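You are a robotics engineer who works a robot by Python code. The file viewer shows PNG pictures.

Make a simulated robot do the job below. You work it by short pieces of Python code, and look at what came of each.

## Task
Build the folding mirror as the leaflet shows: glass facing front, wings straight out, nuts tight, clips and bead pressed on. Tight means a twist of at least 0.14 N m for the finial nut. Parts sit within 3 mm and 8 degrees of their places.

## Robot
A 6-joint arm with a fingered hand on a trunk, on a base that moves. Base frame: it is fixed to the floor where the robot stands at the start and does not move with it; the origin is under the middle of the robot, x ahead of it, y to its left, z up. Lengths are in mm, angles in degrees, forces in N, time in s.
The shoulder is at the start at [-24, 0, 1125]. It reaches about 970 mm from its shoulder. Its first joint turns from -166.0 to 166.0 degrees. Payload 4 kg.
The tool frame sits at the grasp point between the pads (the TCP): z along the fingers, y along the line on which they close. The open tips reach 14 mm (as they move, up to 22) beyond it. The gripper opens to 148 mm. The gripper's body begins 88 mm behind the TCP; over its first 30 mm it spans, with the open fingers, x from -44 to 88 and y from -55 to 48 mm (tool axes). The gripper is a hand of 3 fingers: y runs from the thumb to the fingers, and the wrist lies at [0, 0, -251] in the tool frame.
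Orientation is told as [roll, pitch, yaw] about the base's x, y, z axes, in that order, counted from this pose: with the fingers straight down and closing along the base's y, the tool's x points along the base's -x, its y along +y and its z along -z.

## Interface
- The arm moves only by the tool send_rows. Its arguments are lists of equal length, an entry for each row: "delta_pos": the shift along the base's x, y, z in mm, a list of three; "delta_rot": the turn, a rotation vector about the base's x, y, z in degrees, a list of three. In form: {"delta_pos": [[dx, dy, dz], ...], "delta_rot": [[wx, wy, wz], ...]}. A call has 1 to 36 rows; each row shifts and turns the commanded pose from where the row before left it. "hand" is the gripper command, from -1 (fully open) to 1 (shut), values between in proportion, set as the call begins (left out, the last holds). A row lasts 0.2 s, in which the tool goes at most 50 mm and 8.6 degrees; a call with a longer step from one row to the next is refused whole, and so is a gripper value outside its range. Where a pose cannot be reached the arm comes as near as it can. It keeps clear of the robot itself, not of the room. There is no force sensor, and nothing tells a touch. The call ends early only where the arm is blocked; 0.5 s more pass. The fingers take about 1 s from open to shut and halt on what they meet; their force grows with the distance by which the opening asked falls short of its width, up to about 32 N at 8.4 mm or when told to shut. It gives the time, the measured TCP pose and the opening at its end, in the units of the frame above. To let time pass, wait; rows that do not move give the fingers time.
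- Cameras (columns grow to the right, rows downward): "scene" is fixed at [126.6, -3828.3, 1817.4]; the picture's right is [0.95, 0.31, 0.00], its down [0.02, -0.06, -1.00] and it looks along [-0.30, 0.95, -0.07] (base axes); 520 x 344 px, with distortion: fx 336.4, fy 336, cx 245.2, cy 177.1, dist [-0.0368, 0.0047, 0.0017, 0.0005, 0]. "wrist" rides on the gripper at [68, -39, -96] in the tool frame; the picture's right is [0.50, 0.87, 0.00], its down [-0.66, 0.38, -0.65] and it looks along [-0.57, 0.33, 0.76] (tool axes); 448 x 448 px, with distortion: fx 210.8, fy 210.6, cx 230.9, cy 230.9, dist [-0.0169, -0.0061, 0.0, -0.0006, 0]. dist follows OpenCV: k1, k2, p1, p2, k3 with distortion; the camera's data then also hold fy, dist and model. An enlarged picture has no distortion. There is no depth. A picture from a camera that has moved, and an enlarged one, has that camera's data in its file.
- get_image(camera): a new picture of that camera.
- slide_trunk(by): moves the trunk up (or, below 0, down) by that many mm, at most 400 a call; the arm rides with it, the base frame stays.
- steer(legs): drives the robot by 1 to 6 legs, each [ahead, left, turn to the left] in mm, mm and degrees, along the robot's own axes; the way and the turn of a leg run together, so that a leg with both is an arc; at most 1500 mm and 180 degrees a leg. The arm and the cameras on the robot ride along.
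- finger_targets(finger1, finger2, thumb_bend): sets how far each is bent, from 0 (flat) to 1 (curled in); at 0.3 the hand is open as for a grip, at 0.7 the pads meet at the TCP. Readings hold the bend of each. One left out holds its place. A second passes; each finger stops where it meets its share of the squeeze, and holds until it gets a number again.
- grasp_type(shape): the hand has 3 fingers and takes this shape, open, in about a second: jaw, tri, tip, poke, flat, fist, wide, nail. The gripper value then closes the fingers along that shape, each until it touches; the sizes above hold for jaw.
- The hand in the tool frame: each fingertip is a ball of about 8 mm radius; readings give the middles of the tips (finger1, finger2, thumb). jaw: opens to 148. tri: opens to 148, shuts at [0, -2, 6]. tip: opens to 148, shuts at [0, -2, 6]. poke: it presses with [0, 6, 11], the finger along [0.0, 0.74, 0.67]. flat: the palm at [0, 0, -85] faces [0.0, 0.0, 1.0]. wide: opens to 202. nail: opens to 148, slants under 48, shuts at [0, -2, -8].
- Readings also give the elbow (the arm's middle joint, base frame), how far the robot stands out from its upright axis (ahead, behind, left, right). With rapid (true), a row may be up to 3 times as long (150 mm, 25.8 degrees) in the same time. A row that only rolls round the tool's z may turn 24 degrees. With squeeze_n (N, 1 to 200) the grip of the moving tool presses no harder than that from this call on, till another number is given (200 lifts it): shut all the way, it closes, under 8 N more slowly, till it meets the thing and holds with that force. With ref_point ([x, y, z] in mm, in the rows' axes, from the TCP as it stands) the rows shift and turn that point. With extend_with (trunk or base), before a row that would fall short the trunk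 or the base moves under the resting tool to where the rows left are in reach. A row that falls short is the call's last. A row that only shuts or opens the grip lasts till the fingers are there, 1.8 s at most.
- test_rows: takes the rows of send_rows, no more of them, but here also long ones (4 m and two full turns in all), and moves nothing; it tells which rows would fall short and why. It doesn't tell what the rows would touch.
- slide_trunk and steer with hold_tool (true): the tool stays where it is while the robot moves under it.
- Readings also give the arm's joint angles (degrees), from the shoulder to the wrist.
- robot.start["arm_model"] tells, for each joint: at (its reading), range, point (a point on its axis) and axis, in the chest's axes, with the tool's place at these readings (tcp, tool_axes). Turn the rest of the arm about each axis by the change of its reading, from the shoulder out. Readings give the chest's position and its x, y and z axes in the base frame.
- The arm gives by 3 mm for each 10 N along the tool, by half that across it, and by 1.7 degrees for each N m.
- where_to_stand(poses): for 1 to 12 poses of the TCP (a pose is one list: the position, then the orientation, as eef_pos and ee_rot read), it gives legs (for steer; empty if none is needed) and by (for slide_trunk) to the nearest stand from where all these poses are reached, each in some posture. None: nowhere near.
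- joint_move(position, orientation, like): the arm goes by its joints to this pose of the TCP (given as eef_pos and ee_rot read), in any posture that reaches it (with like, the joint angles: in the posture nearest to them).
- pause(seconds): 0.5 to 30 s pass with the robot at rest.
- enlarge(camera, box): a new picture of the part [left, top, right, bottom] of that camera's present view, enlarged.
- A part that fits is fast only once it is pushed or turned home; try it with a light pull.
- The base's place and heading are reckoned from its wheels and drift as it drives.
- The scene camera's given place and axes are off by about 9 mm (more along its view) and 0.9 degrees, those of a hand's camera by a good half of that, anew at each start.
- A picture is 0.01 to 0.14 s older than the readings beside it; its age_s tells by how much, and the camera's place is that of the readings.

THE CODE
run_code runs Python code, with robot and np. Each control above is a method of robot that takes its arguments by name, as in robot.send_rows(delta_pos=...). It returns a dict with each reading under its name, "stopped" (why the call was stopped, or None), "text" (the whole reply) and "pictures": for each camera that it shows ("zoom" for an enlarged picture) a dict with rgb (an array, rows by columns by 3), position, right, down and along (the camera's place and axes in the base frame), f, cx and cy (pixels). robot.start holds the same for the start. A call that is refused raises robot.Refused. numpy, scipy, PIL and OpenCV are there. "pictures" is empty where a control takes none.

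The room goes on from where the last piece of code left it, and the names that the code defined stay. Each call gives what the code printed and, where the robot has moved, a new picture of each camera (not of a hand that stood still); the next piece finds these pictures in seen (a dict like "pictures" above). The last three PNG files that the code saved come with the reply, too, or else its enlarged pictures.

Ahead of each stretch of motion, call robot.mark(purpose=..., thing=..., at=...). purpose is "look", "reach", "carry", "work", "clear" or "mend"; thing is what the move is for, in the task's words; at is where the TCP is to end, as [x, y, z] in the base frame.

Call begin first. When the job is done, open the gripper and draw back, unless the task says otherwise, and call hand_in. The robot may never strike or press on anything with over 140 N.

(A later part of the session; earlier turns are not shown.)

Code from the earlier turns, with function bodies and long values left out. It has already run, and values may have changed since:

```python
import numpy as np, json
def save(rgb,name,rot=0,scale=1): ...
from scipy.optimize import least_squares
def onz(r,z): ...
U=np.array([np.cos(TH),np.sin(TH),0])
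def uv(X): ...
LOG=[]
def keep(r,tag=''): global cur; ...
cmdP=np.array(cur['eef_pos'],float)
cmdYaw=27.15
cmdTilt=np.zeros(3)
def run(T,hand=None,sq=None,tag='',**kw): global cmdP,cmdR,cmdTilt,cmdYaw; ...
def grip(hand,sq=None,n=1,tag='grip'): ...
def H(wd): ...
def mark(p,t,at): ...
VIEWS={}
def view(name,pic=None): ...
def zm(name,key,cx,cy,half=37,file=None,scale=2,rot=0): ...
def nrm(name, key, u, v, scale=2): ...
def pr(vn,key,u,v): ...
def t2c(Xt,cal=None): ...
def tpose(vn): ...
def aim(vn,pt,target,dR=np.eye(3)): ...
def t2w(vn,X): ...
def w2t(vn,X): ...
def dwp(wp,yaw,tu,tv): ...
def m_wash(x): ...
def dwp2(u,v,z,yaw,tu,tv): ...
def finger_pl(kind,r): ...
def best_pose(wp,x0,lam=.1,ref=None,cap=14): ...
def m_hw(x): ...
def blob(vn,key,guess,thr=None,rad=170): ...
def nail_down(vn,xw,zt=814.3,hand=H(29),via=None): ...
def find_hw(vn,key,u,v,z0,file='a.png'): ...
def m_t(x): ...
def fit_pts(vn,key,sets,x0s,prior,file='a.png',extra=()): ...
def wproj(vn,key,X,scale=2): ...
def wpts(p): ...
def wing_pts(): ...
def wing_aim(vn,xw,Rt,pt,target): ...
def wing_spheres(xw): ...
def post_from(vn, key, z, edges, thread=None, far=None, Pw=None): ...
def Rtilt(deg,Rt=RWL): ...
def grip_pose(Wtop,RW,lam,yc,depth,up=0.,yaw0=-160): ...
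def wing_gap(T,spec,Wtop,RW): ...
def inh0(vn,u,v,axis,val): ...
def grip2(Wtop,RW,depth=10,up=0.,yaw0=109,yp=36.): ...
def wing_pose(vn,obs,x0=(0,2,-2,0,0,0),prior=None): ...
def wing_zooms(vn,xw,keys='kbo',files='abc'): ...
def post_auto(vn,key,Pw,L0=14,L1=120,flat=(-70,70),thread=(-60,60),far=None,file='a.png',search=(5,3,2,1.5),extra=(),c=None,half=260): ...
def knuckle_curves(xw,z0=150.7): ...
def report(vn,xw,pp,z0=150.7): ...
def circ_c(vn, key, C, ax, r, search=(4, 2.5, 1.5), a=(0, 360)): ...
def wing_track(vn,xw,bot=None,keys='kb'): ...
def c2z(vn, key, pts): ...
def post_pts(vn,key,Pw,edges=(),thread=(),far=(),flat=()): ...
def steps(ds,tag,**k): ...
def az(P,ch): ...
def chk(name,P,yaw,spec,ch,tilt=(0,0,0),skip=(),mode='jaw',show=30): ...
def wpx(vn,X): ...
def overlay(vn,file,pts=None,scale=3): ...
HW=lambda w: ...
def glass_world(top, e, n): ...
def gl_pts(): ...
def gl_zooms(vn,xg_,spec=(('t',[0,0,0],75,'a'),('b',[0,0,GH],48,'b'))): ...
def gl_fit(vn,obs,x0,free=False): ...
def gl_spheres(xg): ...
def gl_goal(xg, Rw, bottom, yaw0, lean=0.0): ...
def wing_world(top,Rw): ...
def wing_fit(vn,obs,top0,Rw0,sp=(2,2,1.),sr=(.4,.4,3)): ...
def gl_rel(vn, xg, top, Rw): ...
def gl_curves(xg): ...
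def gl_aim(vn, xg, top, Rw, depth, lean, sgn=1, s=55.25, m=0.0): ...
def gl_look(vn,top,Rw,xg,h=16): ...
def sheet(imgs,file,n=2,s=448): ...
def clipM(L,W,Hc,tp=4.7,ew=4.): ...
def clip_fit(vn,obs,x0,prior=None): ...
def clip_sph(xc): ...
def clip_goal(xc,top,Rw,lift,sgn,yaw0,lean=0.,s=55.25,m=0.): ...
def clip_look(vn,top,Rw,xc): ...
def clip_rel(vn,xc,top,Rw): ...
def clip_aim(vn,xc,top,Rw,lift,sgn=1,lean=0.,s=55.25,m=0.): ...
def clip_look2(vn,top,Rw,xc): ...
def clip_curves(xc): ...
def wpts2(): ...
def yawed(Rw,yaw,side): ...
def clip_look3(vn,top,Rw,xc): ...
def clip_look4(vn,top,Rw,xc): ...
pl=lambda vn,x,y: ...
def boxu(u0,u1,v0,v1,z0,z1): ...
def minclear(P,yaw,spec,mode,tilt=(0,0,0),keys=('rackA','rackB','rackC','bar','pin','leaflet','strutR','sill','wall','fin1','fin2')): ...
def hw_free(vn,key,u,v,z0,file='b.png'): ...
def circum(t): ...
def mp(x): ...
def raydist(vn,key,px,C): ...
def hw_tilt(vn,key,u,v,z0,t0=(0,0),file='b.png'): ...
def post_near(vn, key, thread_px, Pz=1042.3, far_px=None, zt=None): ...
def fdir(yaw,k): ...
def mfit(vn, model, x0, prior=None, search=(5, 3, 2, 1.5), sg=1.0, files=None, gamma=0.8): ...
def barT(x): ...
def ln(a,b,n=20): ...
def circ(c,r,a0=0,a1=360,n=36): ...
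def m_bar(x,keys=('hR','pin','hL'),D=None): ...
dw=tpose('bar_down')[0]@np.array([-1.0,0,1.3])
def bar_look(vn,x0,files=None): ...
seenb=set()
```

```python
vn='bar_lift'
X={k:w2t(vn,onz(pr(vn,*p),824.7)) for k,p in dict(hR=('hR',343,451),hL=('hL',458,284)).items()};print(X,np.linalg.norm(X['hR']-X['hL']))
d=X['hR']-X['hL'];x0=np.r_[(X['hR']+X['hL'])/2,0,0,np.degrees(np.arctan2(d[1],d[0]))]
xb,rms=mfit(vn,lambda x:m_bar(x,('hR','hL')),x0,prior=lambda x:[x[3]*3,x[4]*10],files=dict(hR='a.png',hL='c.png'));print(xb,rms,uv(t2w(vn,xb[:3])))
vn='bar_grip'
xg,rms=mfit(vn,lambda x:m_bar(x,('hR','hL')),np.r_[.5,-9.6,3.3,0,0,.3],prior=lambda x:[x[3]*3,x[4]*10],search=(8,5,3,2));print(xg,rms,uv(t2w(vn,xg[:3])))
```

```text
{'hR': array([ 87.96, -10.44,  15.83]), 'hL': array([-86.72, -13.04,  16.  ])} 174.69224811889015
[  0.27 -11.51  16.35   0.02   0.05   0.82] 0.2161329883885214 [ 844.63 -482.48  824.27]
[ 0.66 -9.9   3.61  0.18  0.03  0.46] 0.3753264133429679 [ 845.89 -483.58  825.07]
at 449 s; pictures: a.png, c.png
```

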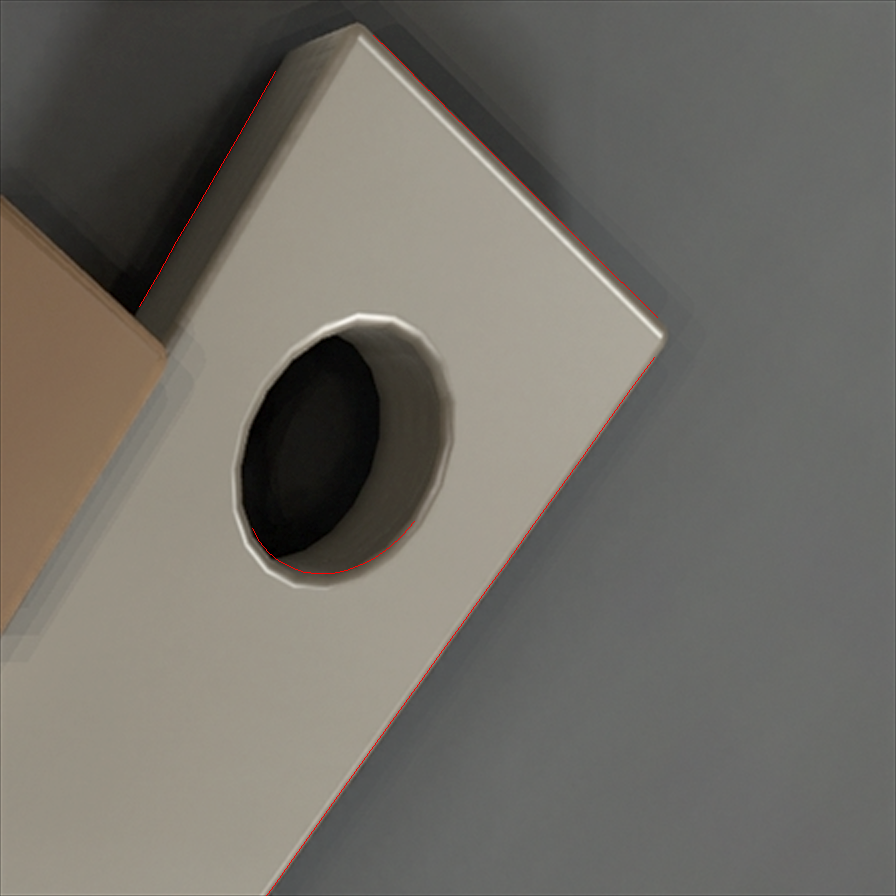

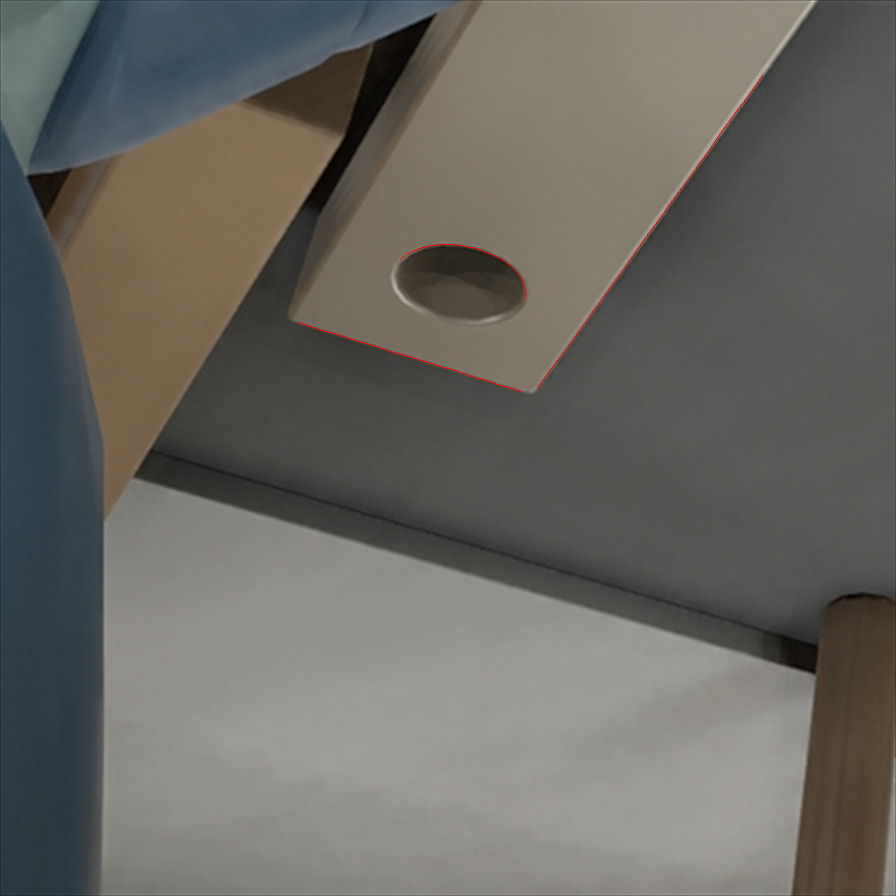

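```python
vn='bar_lift'
Xc=t2w(vn,xb[:3])
Pg,yg,tg=aim(vn,np.array([0,-6.8,3.2]),Xc);print(uv(Pg),uv(cmdP))
mark('mend','top bar',Pg)
P0=cmdP.copy();d=Pg-P0
T=np.array([np.r_[p,y,cmdTilt] for p,y in [(P0,cmdYaw),(P0+[0,0,1],cmdYaw),(P0+[d[0]*.5,d[1]*.5,1],cmdYaw-.3),(P0+[d[0],d[1],-2],cmdYaw-.6),(P0+[d[0],d[1],-7],cmdYaw-.6),(P0+[d[0],d[1],-11],cmdYaw-.6),(Pg,cmdYaw-.6)]])
run(T,hand=H(46),tag='at bar2')
bar_look('bar_down2',np.r_[0,-7,3,0,0,0]);vn='bar_down2'
xg,rms=mfit(vn,lambda x:m_bar(x,('hR','hL')),np.r_[0,-6.8,3.3,0,0,.3],prior=lambda x:[x[3]*3,x[4]*10],search=(12,8,5,3,2),files=dict(hR='a.png',hL='c.png'));print(xg,rms,uv(t2w(vn,xg[:3])))
```

```text
[ 837.75 -482.94  830.23] [ 833.07 -482.87  843.4 ]
at bar2 t 450.8 pos [967.8, -51.1, 828.2] uv [ 839.12 -484.9   828.2 ] rot [0.2, -0.1, 118.7] w 45.4 j [39.5, 52.5, 0.0, 75.1, 6.6, 46.9, 135.5] stop None
   err(meas-cmd) uv [ 1.37 -1.97 -2.03] rot [-0.01  0.22  0.2 ] chest [336.9, 59.3, 1130.1]
[[27.8, 15.0, 6.0], [-26.3, 14.8, 6.9], [0.2, -31.0, 6.1]]
[-0.58 -6.4   3.69  0.12  0.01  0.36] 0.3859871036643791 [ 844.41 -483.14  824.63]
at 451 s; pictures: scene, wrist, a.png, c.png
```

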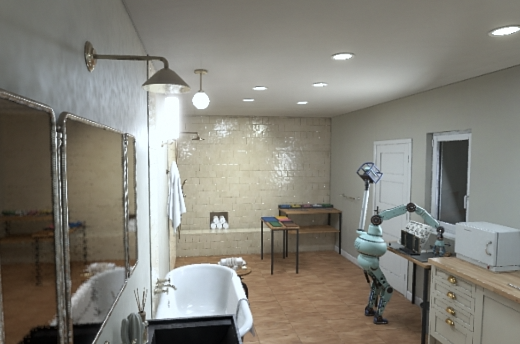

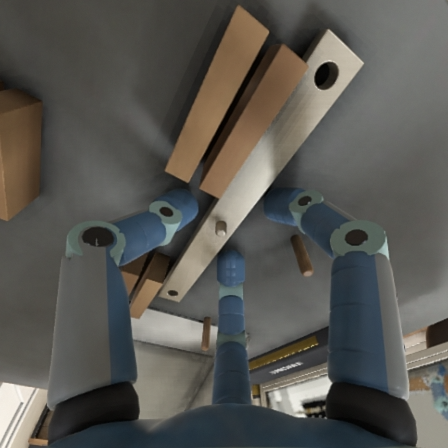

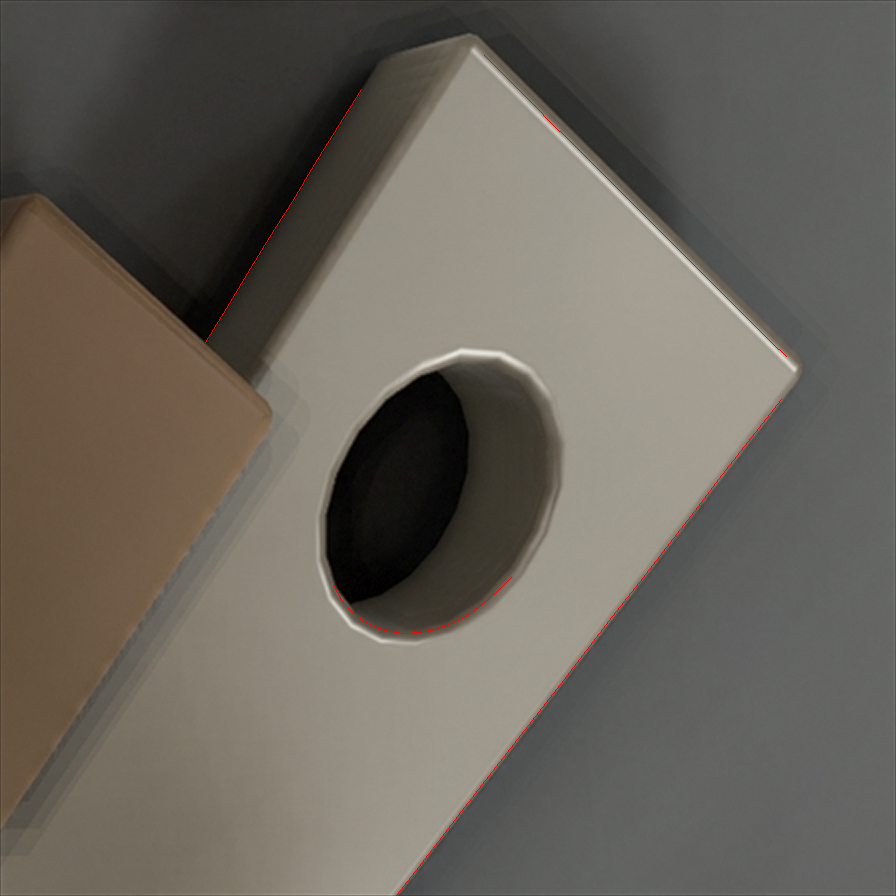

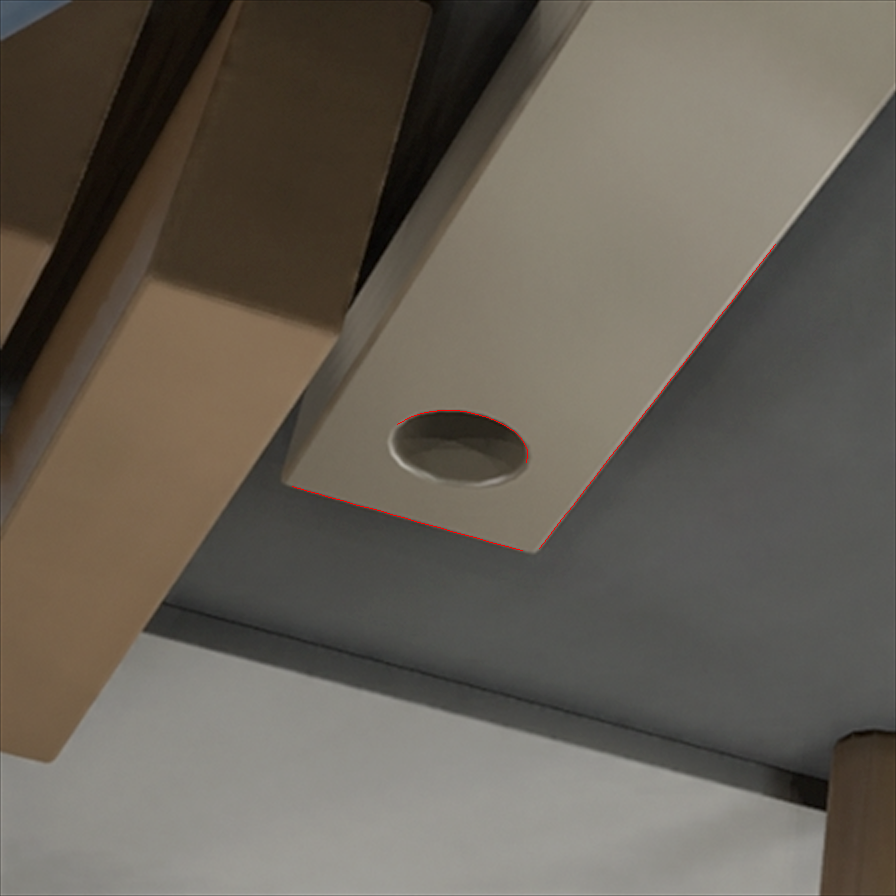

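```python
mark('mend','top bar',cmdP)
steps([[0,0,-1.0]]+[[0,0,-1.5]]*6,'grip bar2',hand=1,sq=9)
bar_look('bar_grip2',np.r_[0,-7,3,0,0,0]);vn='bar_grip2'
xg,rms=mfit(vn,lambda x:m_bar(x,('hR','hL')),np.r_[-.5,-6.8,3.0,0,0,.3],prior=lambda x:[x[3]*.3,x[4]*1],search=(12,8,5,3,2),files=dict(hR='a.png',hL='c.png'));print(xg,rms,uv(t2w(vn,xg[:3])))
save(VIEWS[vn]['zs']['pin']['rgb'],'b.png',scale=2)
```

```text
grip bar2 t 452.7 pos [965.6, -49.1, 826.6] uv [ 838.06 -482.12  826.6 ] rot [0.2, -0.1, 118.7] w 24.6 j [39.4, 52.6, 0.0, 75.2, 6.6, 46.7, 135.5] stop None
   err(meas-cmd) uv [ 0.32  0.81 -2.13] rot [-0.01  0.22  0.2 ] chest [336.9, 59.3, 1130.1]
[[9.0, 9.0, 3.9], [-9.2, 8.2, 2.3], [-0.4, -22.9, 5.8]]
[-0.59 -7.58  1.93 -1.37  0.07 -0.12] 0.507194560604105 [ 845.47 -481.7   824.61]
at 453 s; pictures: scene, wrist, a.png, c.png, b.png
```

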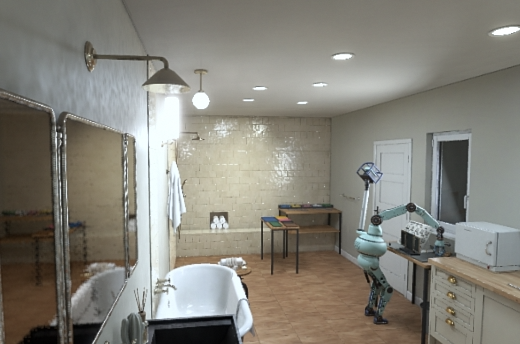

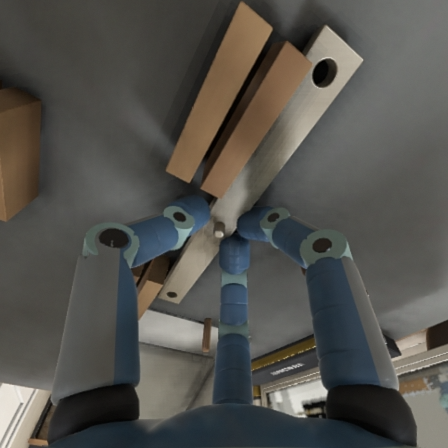

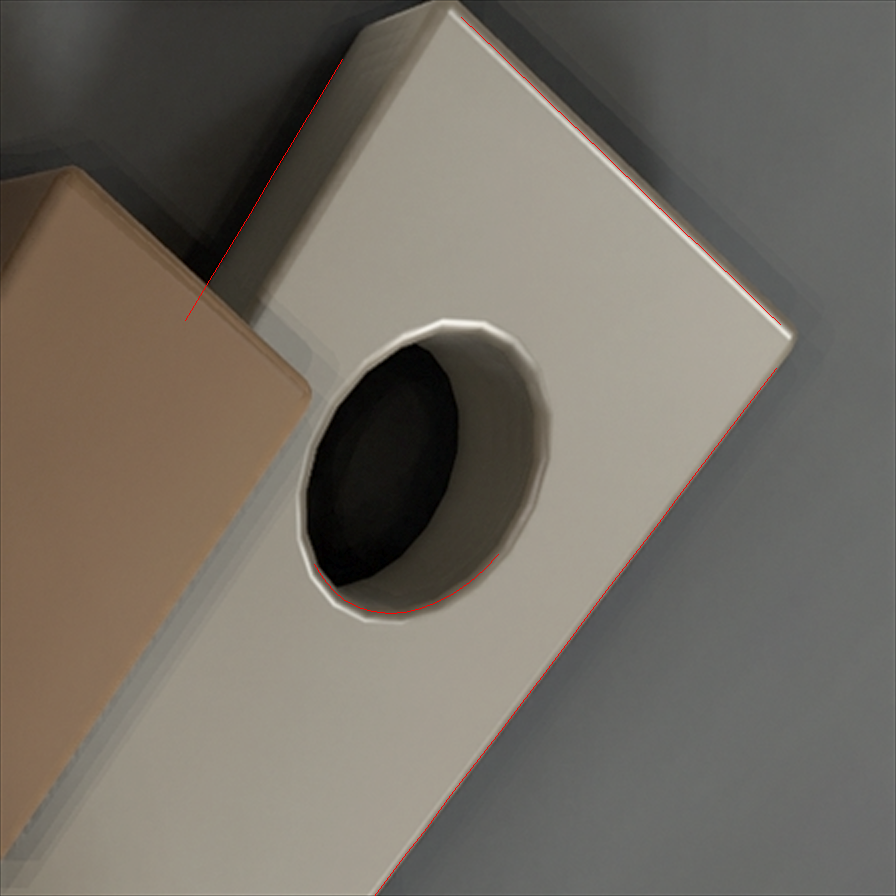

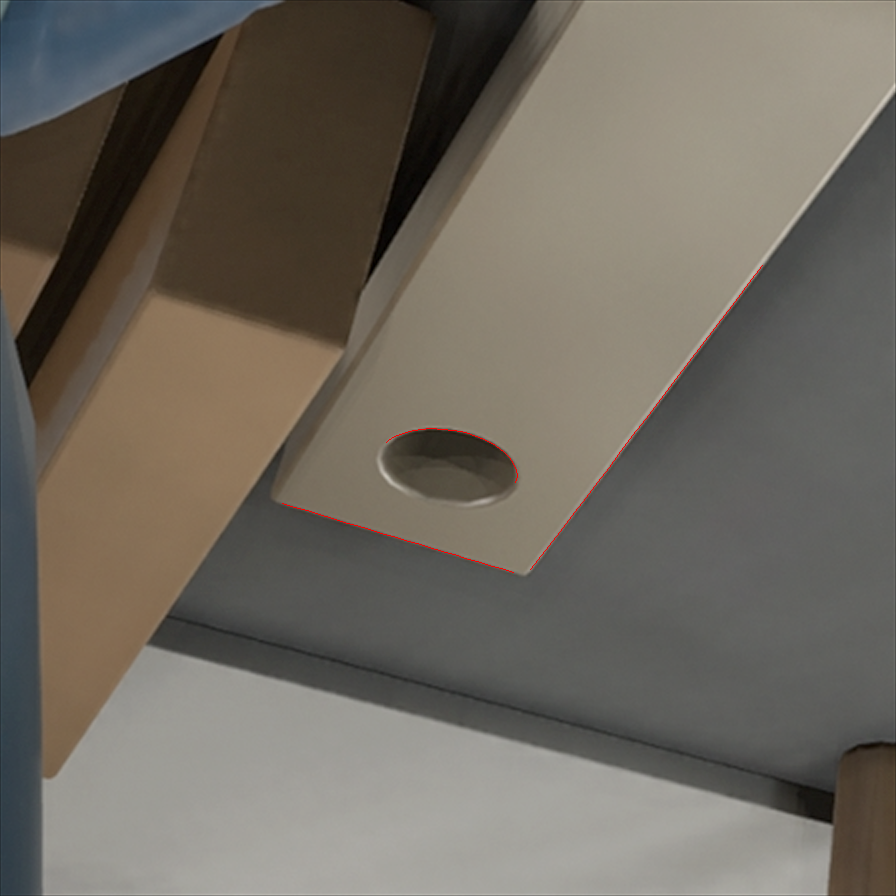

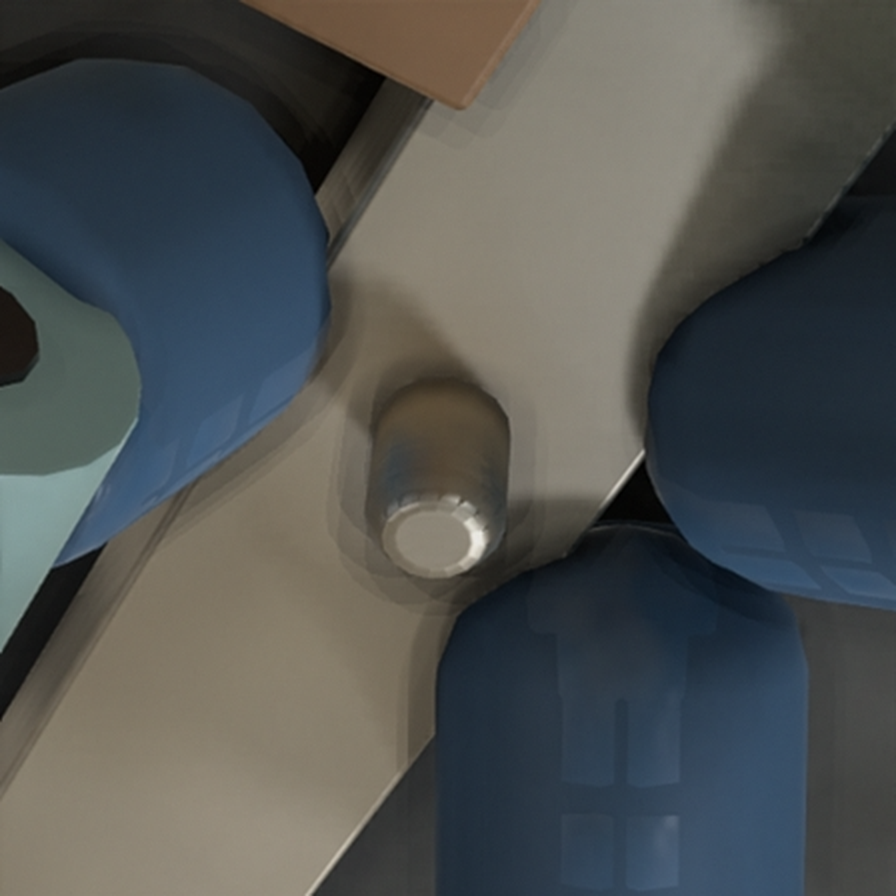

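```python
steps([[0,0,-1.5],[0,0,-3.0],[0,0,-4.0]],'seat bar')
bar_look('bar_seat',np.r_[0,-7,1,0,0,0]);vn='bar_seat'
xg,rms=mfit(vn,lambda x:m_bar(x,('hR','hL')),np.r_[-.5,-7.5,0.0,0,0,0],prior=lambda x:[x[3]*.3,x[4]*1],search=(12,8,5,3,2),files=dict(hR='a.png',hL='c.png'));print(xg,rms,uv(t2w(vn,xg[:3])))
save(VIEWS[vn]['zs']['pin']['rgb'],'b.png',scale=2)
```

```text
seat bar t 453.5 pos [965.3, -49.4, 826.1] uv [ 837.66 -482.25  826.1 ] rot [-0.2, 0.0, 118.8] w 24.9 j [39.5, 52.6, 0.0, 75.5, 6.9, 46.1, 135.1] stop None
   err(meas-cmd) uv [-0.09  0.68  1.37] rot [ 0.1  -0.18  0.3 ] chest [337.1, 60.1, 1129.0]
[[9.0, 6.6, 3.4], [-10.3, 7.0, 3.2], [-0.2, -24.3, 5.3]]
[-0.71 -8.    1.75 -0.29  0.02 -0.08] 0.5233034959489196 [ 845.66 -481.12  825.04]
at 454 s; pictures: scene, wrist, a.png, c.png, b.png
```

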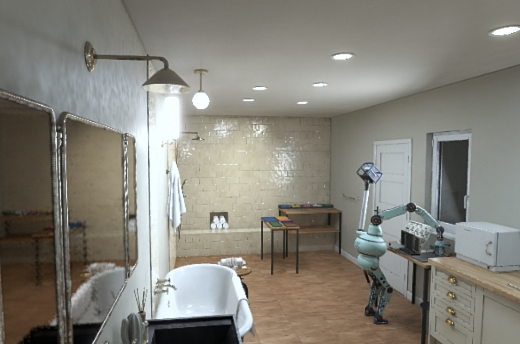

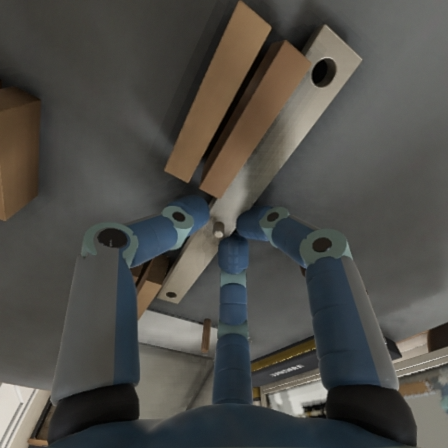

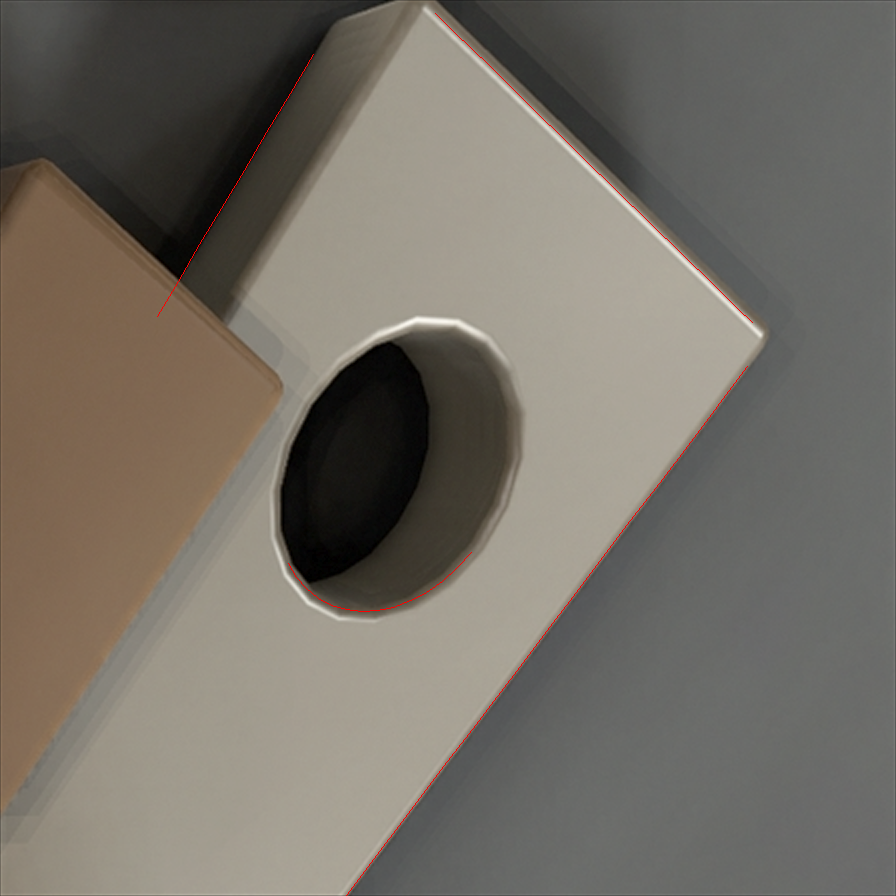

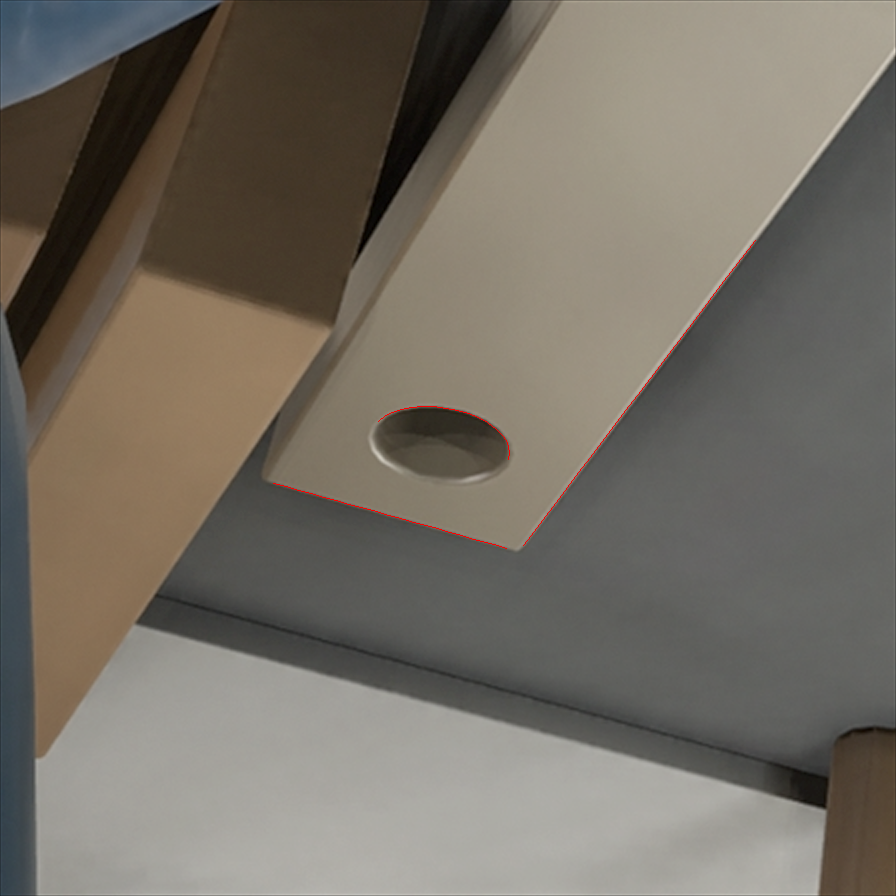

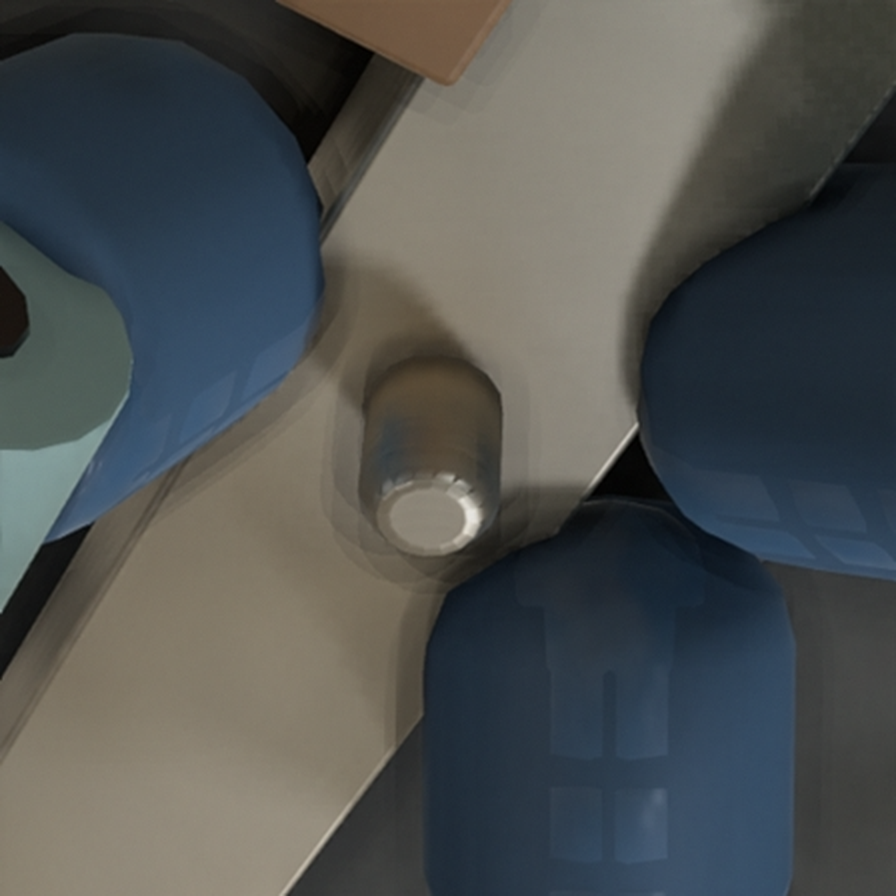

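```python
mark('carry','top bar',cmdP+[0,0,18]-U*3)
steps([[0,0,3],[0,0,6]-U*.5,[0,0,10]-U*1.5,[0,0,15]-U*2.5,[0,0,18]-U*3],'lift bar2')
bar_look('bar_lift2',np.r_[0,-8,2,0,0,0]);vn='bar_lift2'
xg,rms=mfit(vn,lambda x:m_bar(x,('hR','hL')),np.r_[-.5,-8,2.0,0,0,0],prior=lambda x:[x[3]*.3,x[4]*.3],search=(12,8,5,3,2),files=dict(hR='a.png',hL='c.png'));print(xg,rms,uv(t2w(vn,xg[:3])))
save(VIEWS[vn]['zs']['pin']['rgb'],'b.png',scale=2)
```

```text
lift bar2 t 454.8 pos [963.1, -52.1, 840.6] uv [ 834.48 -483.66  840.6 ] rot [0.2, -0.1, 118.7] w 22.9 j [39.8, 51.0, 0.0, 76.1, 6.5, 47.4, 135.3] stop None
   err(meas-cmd) uv [-0.27 -0.72 -2.13] rot [-0.01  0.22  0.2 ] chest [338.6, 59.8, 1129.9]
[[6.5, 8.2, 3.7], [-6.9, 6.6, 2.7], [-0.1, -23.2, 6.9]]
[-0.08 -6.67  3.15  9.31 -1.04  0.63] 0.4364574344315153 [ 841.17 -483.04  837.86]
at 455 s; pictures: scene, wrist, a.png, c.png, b.png
```

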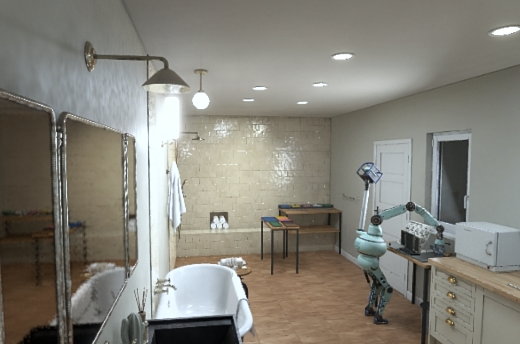

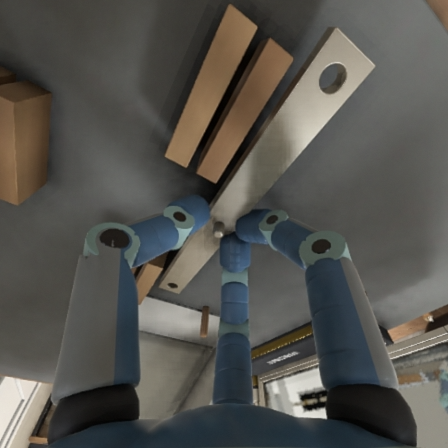

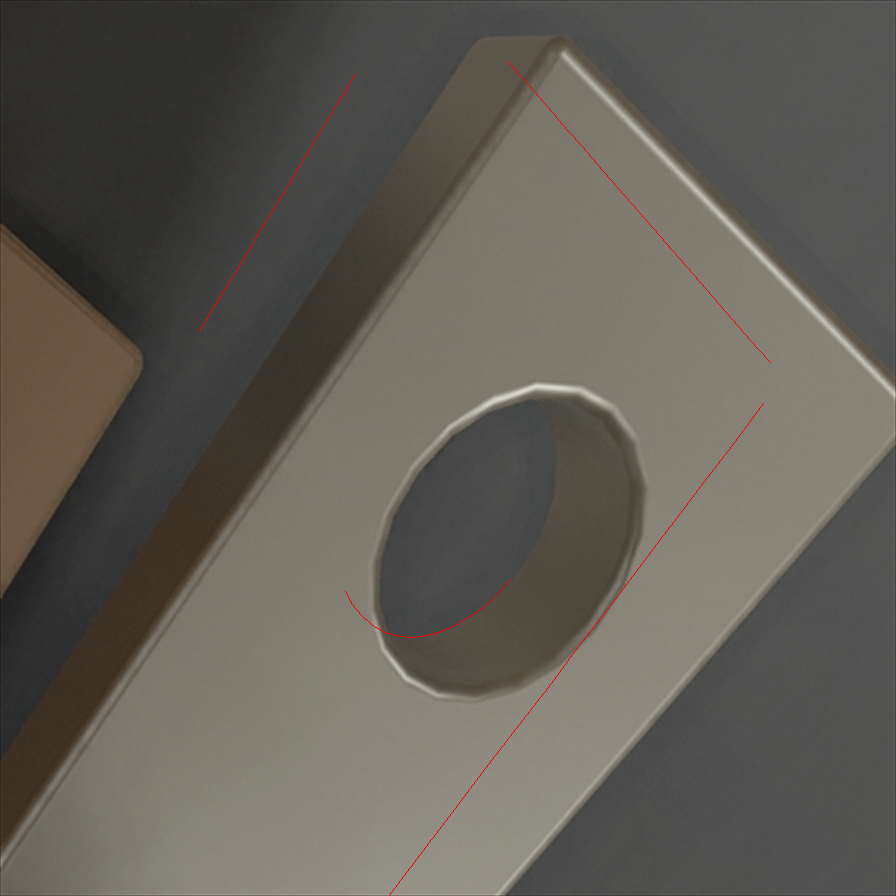

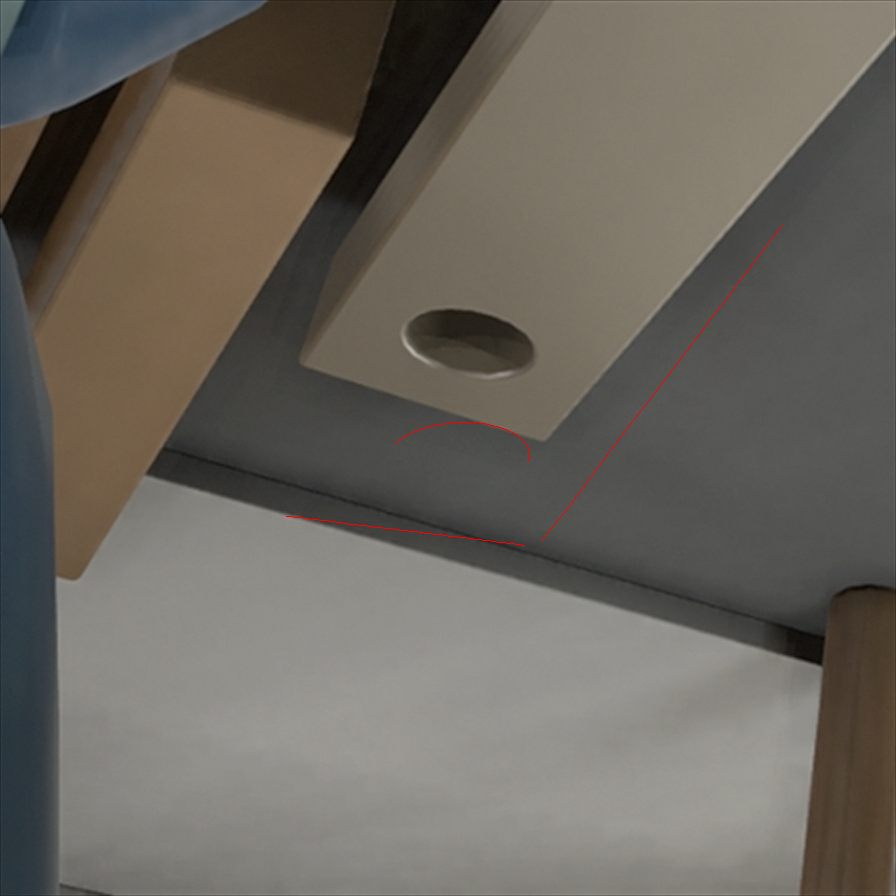

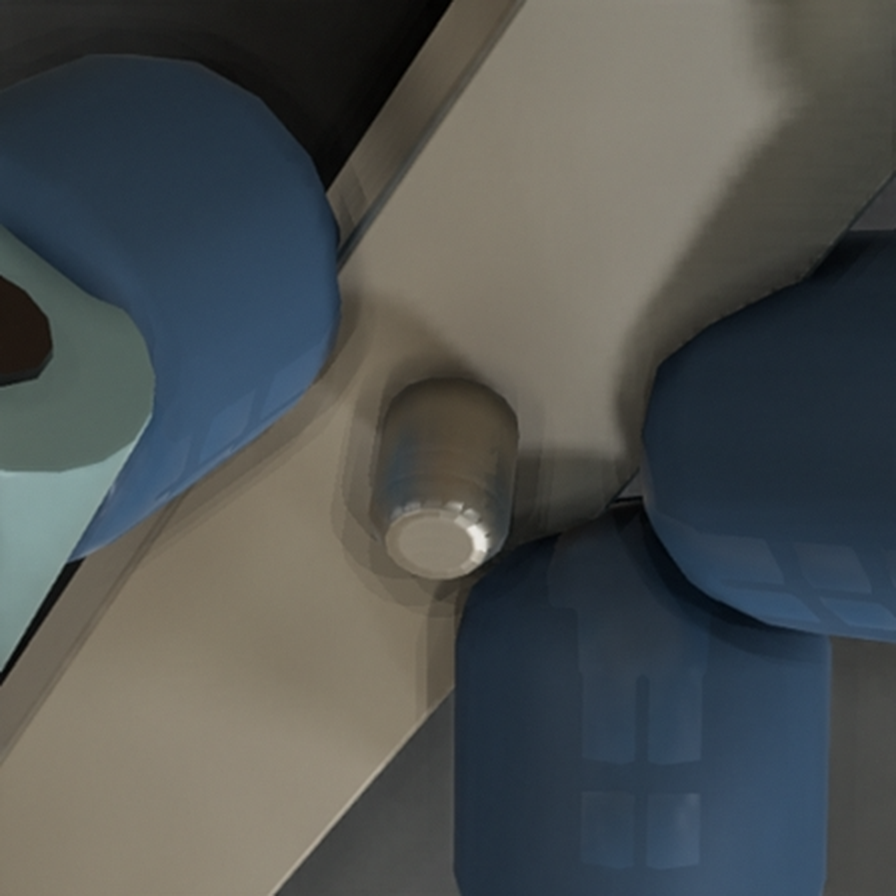

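```python
def bar_pts(vn,obs,x0):
    P3=dict(hR=(88,0,0),hL=(-88,0,0),cR1=(98.4,-9.8,0),cR2=(98.4,9.8,0),cL1=(-98.4,-9.8,0),cL2=(-98.4,9.8,0),bR1=(98.4,-9.8,10.1),bL1=(-98.4,-9.8,10.1),pin=(0,0,-9.2))
    def f(x):
        R_,c=barT(x);return np.concatenate([(t2c((R_@np.array(P3[n])+c)[None])[0]-nrm(vn,k,u,v))*2500/2 for n,(k,u,v) in obs.items()])
    s=least_squares(f,x0);print('pts',s.x,'res',s.fun.round(1));return s.x
vn='bar_lift2'
x0=bar_pts(vn,dict(hR=('hR',510,542),cR1=('hR',561,38),bR1=('hR',480,38),hL=('hL',469,343),cL1=('hL',299,362),cL2=('hL',543,441),pin=('pin',436,543)),np.r_[0,-8,2,0,0,0.])
xg,rms=mfit(vn,lambda x:m_bar(x,('hR','hL')),x0,prior=lambda x:[(x[3]-x0[3])*1],search=(4,3,2),files=dict(hR='a.png',hL='c.png'));print(xg,rms,uv(t2w(vn,xg[:3])))
R_,c=barT(xg)
for tp in cur['fingertips']: print('tip in bar frame',R_.T@(np.array(tp)-c))
for p in ((98.5,0,10.3),(-98.5,0,10.3)): print(uv(t2w(vn,R_@np.array(p)+c)))
```

```text
pts [-0.64 -7.6   2.98 -1.13  5.32  0.84] res [ 2.  -2.  -0.3 -0.1 -1.4  1.6 -0.4 -0.5 -0.4 -0.6  0.2 -0.8  0.1  2.1]
[-0.87 -7.6   2.75 -1.03  5.31  0.78] 0.2976013984162352 [ 842.07 -482.22  838.26]
tip in bar frame [ 7.46 15.67  1.92]
tip in bar frame [-5.81 14.28 -0.35]
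tip in bar frame [  0.19 -15.68   3.91]
[ 843.61 -581.24  837.  ]
[ 840.15 -385.09  819.02]
at 455 s; pictures: a.png, c.png
```

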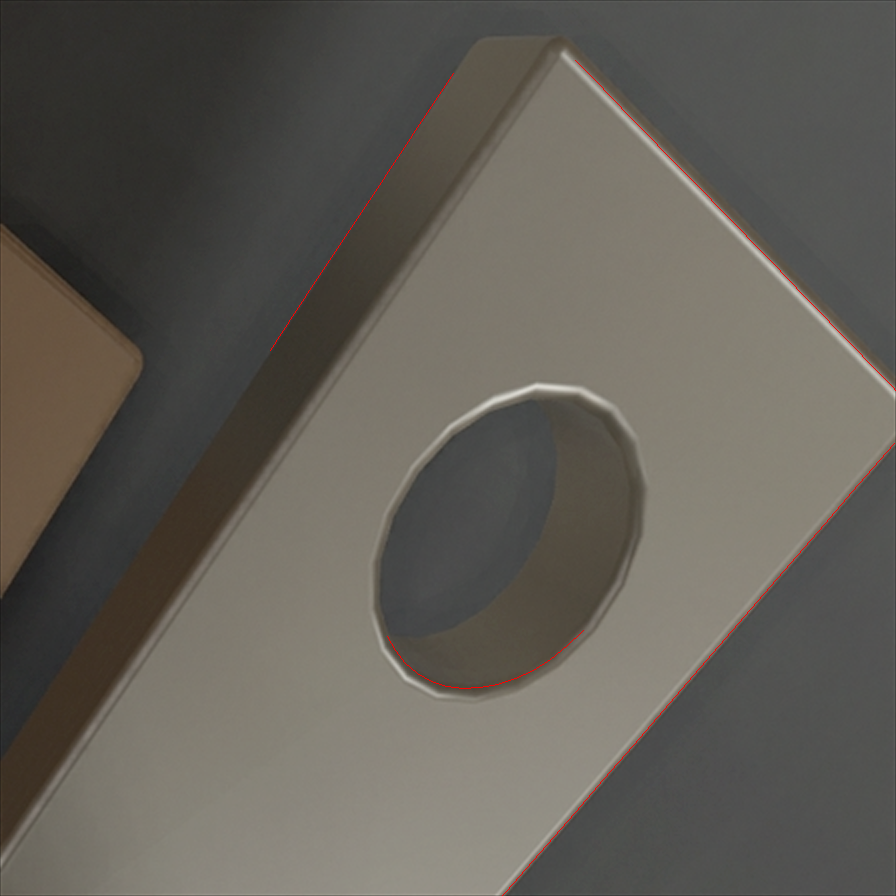

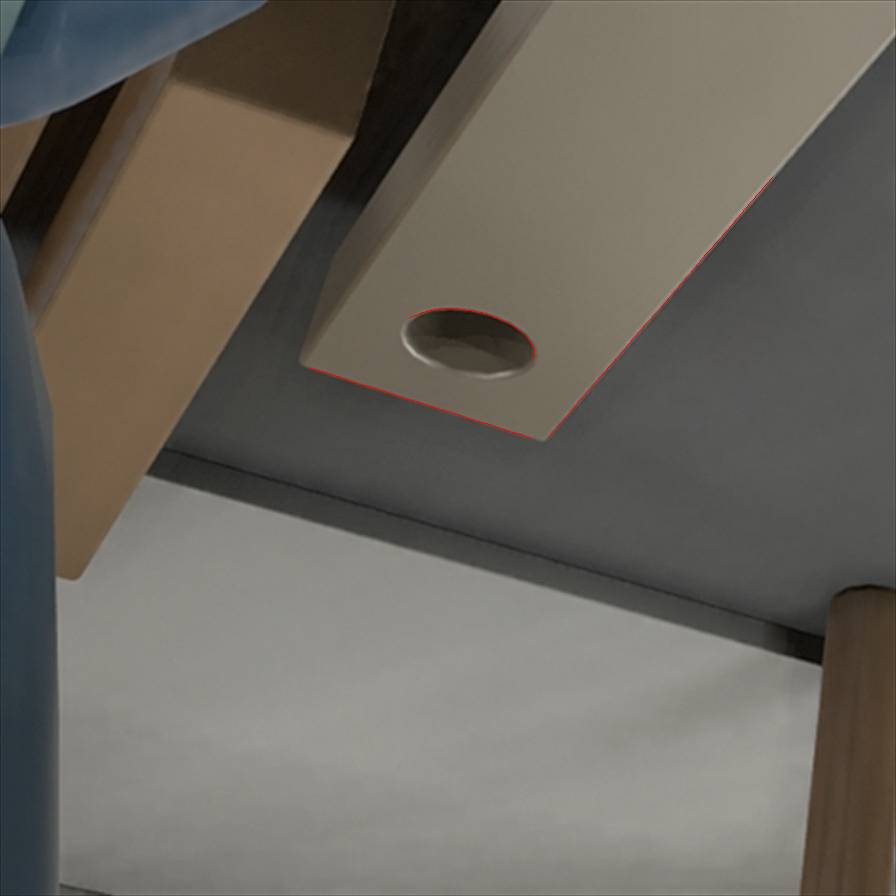

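```python
Pd=cmdP.copy();Pd[2]=829.0
mark('mend','top bar',Pd)
dz=Pd[2]-cmdP[2]
steps([[0,0,dz*.25],[0,0,dz*.6],[0,0,dz*.85],[0,0,dz]],'bar down3')
grip(H(36),10,1,'bar ease')
bar_look('bar_down3',np.r_[0,-7.6,2,0,0,0]);vn='bar_down3'
xg,rms=mfit(vn,lambda x:m_bar(x,('hR','hL')),np.r_[-.8,-7.6,2.2,0,0,.7],prior=lambda x:[x[3]*3,x[4]*10],search=(16,12,8,5,3,2),files=dict(hR='a.png',hL='c.png'));print(xg,rms,uv(t2w(vn,xg[:3])))
```

```text
bar down3 t 456.0 pos [965.1, -51.5, 829.7] uv [ 836.53 -484.03  829.7 ] rot [0.1, 0.0, 118.8] w 23.1 j [39.6, 52.2, 0.0, 75.6, 6.6, 46.6, 135.3] stop None
   err(meas-cmd) uv [ 1.78 -1.1   0.7 ] rot [-0.05  0.09  0.3 ] chest [336.3, 59.7, 1129.1]
bar ease t 457.5 pos [964.3, -50.4, 825.8] uv [ 836.32 -482.69  825.8 ] rot [0.2, -0.1, 118.7] w 34.8 j [39.6, 52.5, 0.0, 75.6, 6.6, 46.4, 135.3] stop None
   err(meas-cmd) uv [ 1.57  0.25 -3.2 ] rot [-0.01  0.22  0.2 ] chest [338.1, 60.3, 1129.9]
[[16.9, 10.8, 3.8], [-17.5, 10.9, 3.5], [-0.5, -21.8, 4.5]]
[-0.65 -5.67  1.32  0.17 -0.01  0.38] 0.38006479082472067 [ 841.6  -482.1   825.13]
at 457 s; pictures: scene, wrist, a.png, c.png
```

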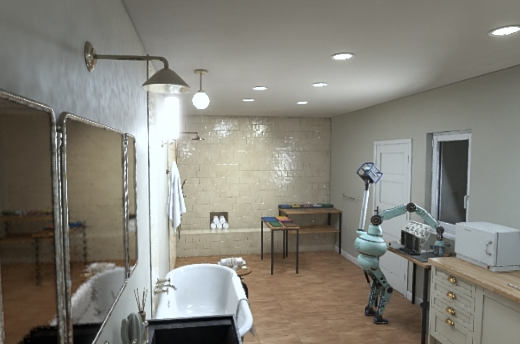

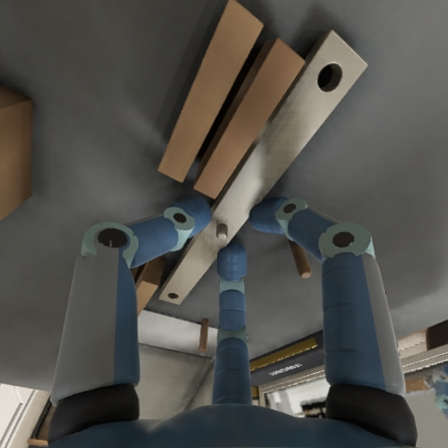

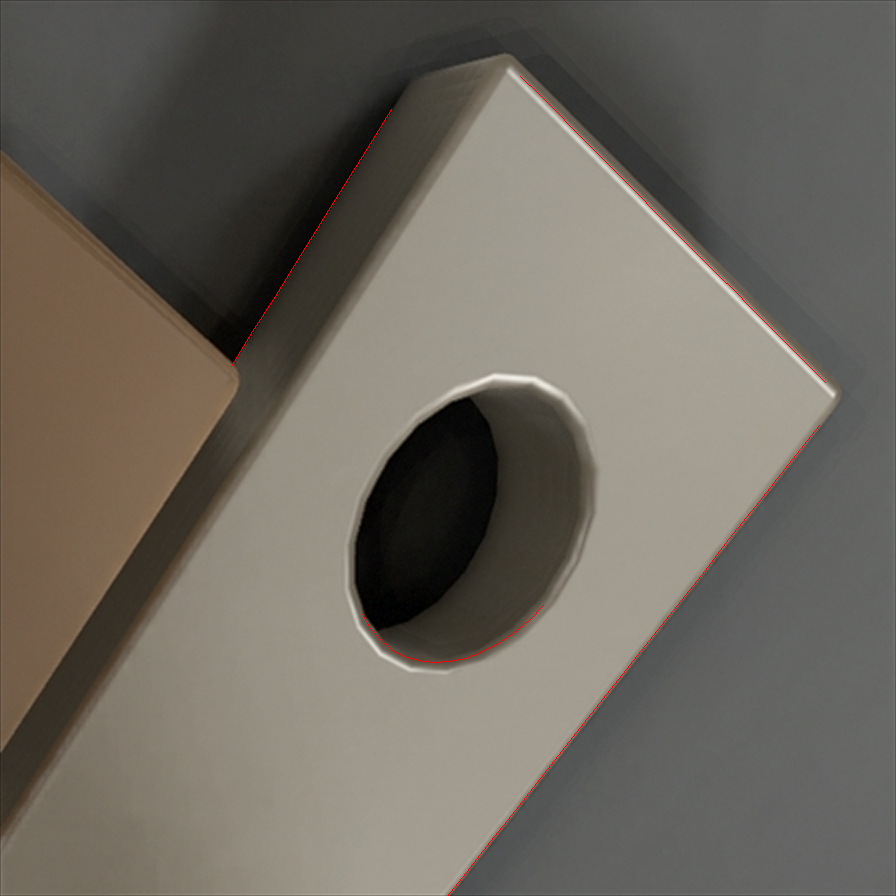

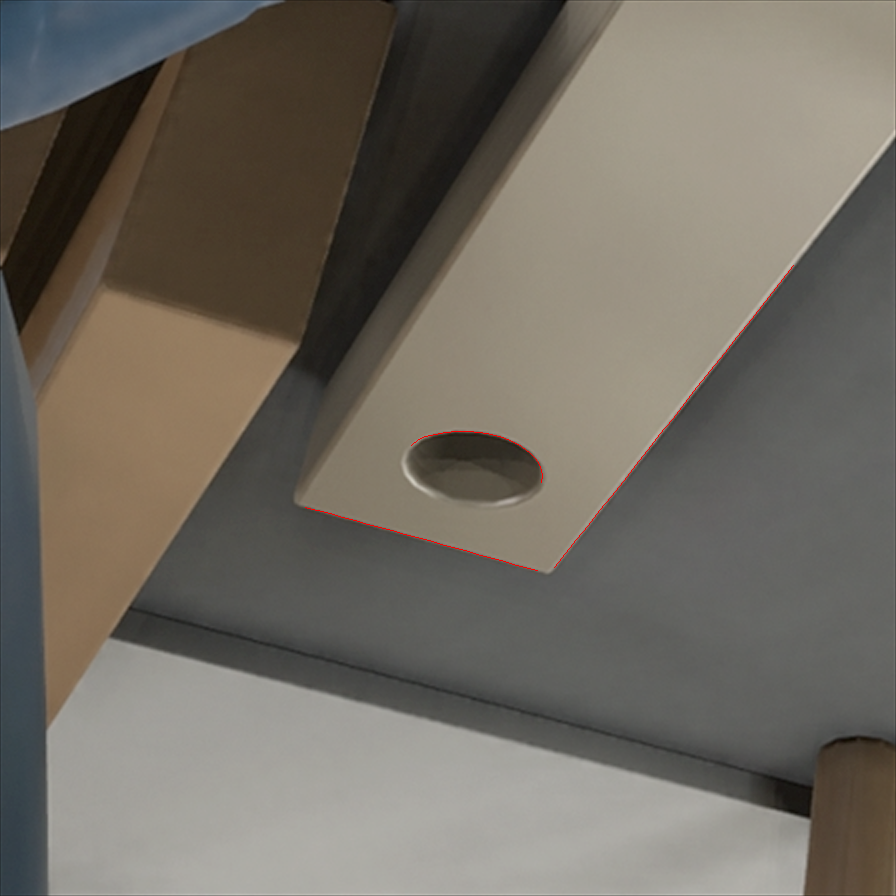

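```python
print(cur['bend'])
keep(robot.finger_targets(finger1=0.64,finger2=0.64,thumb_bend=0.68),'bar thumb');print(cur['bend'])
bar_look('bar_grip3',np.r_[0,-5.6,2,0,0,0]);vn='bar_grip3'
xg,rms=mfit(vn,lambda x:m_bar(x,('hR','hL')),np.r_[-.7,-5.2,1.4,0,0,.4],prior=lambda x:[x[3]*1,x[4]*10],search=(16,12,8,5,3,2),files=dict(hR='a.png',hL='c.png'));print(xg,rms,uv(t2w(vn,xg[:3])))
save(VIEWS[vn]['zs']['pin']['rgb'],'b.png',scale=2)
R_,c=barT(xg)
for tp in cur['fingertips']: print('tip in bar frame',R_.T@(np.array(tp)-c))
```

```text
[0.64, 0.65, 0.61]
bar thumb t 458.4 pos [963.3, -50.9, 827.8] uv [ 835.2  -482.68  827.8 ] rot [-0.1, 0.0, 118.6] w 21.1 j [39.7, 52.3, 0.0, 75.9, 6.8, 46.1, 135.2] stop None
[0.64, 0.66, 0.63]
[[16.4, 9.3, 6.6], [-14.7, 10.7, 3.5], [-0.1, -22.5, 6.6]]
[-1.11 -4.97  3.15  0.16  0.04  0.75] 0.5838018097077282 [ 839.66 -481.75  825.37]
tip in bar frame [17.69 14.05  3.42]
tip in bar frame [-13.39  15.85   0.3 ]
tip in bar frame [  0.78 -17.53   3.5 ]
at 458 s; pictures: scene, wrist, a.png, c.png, b.png
```

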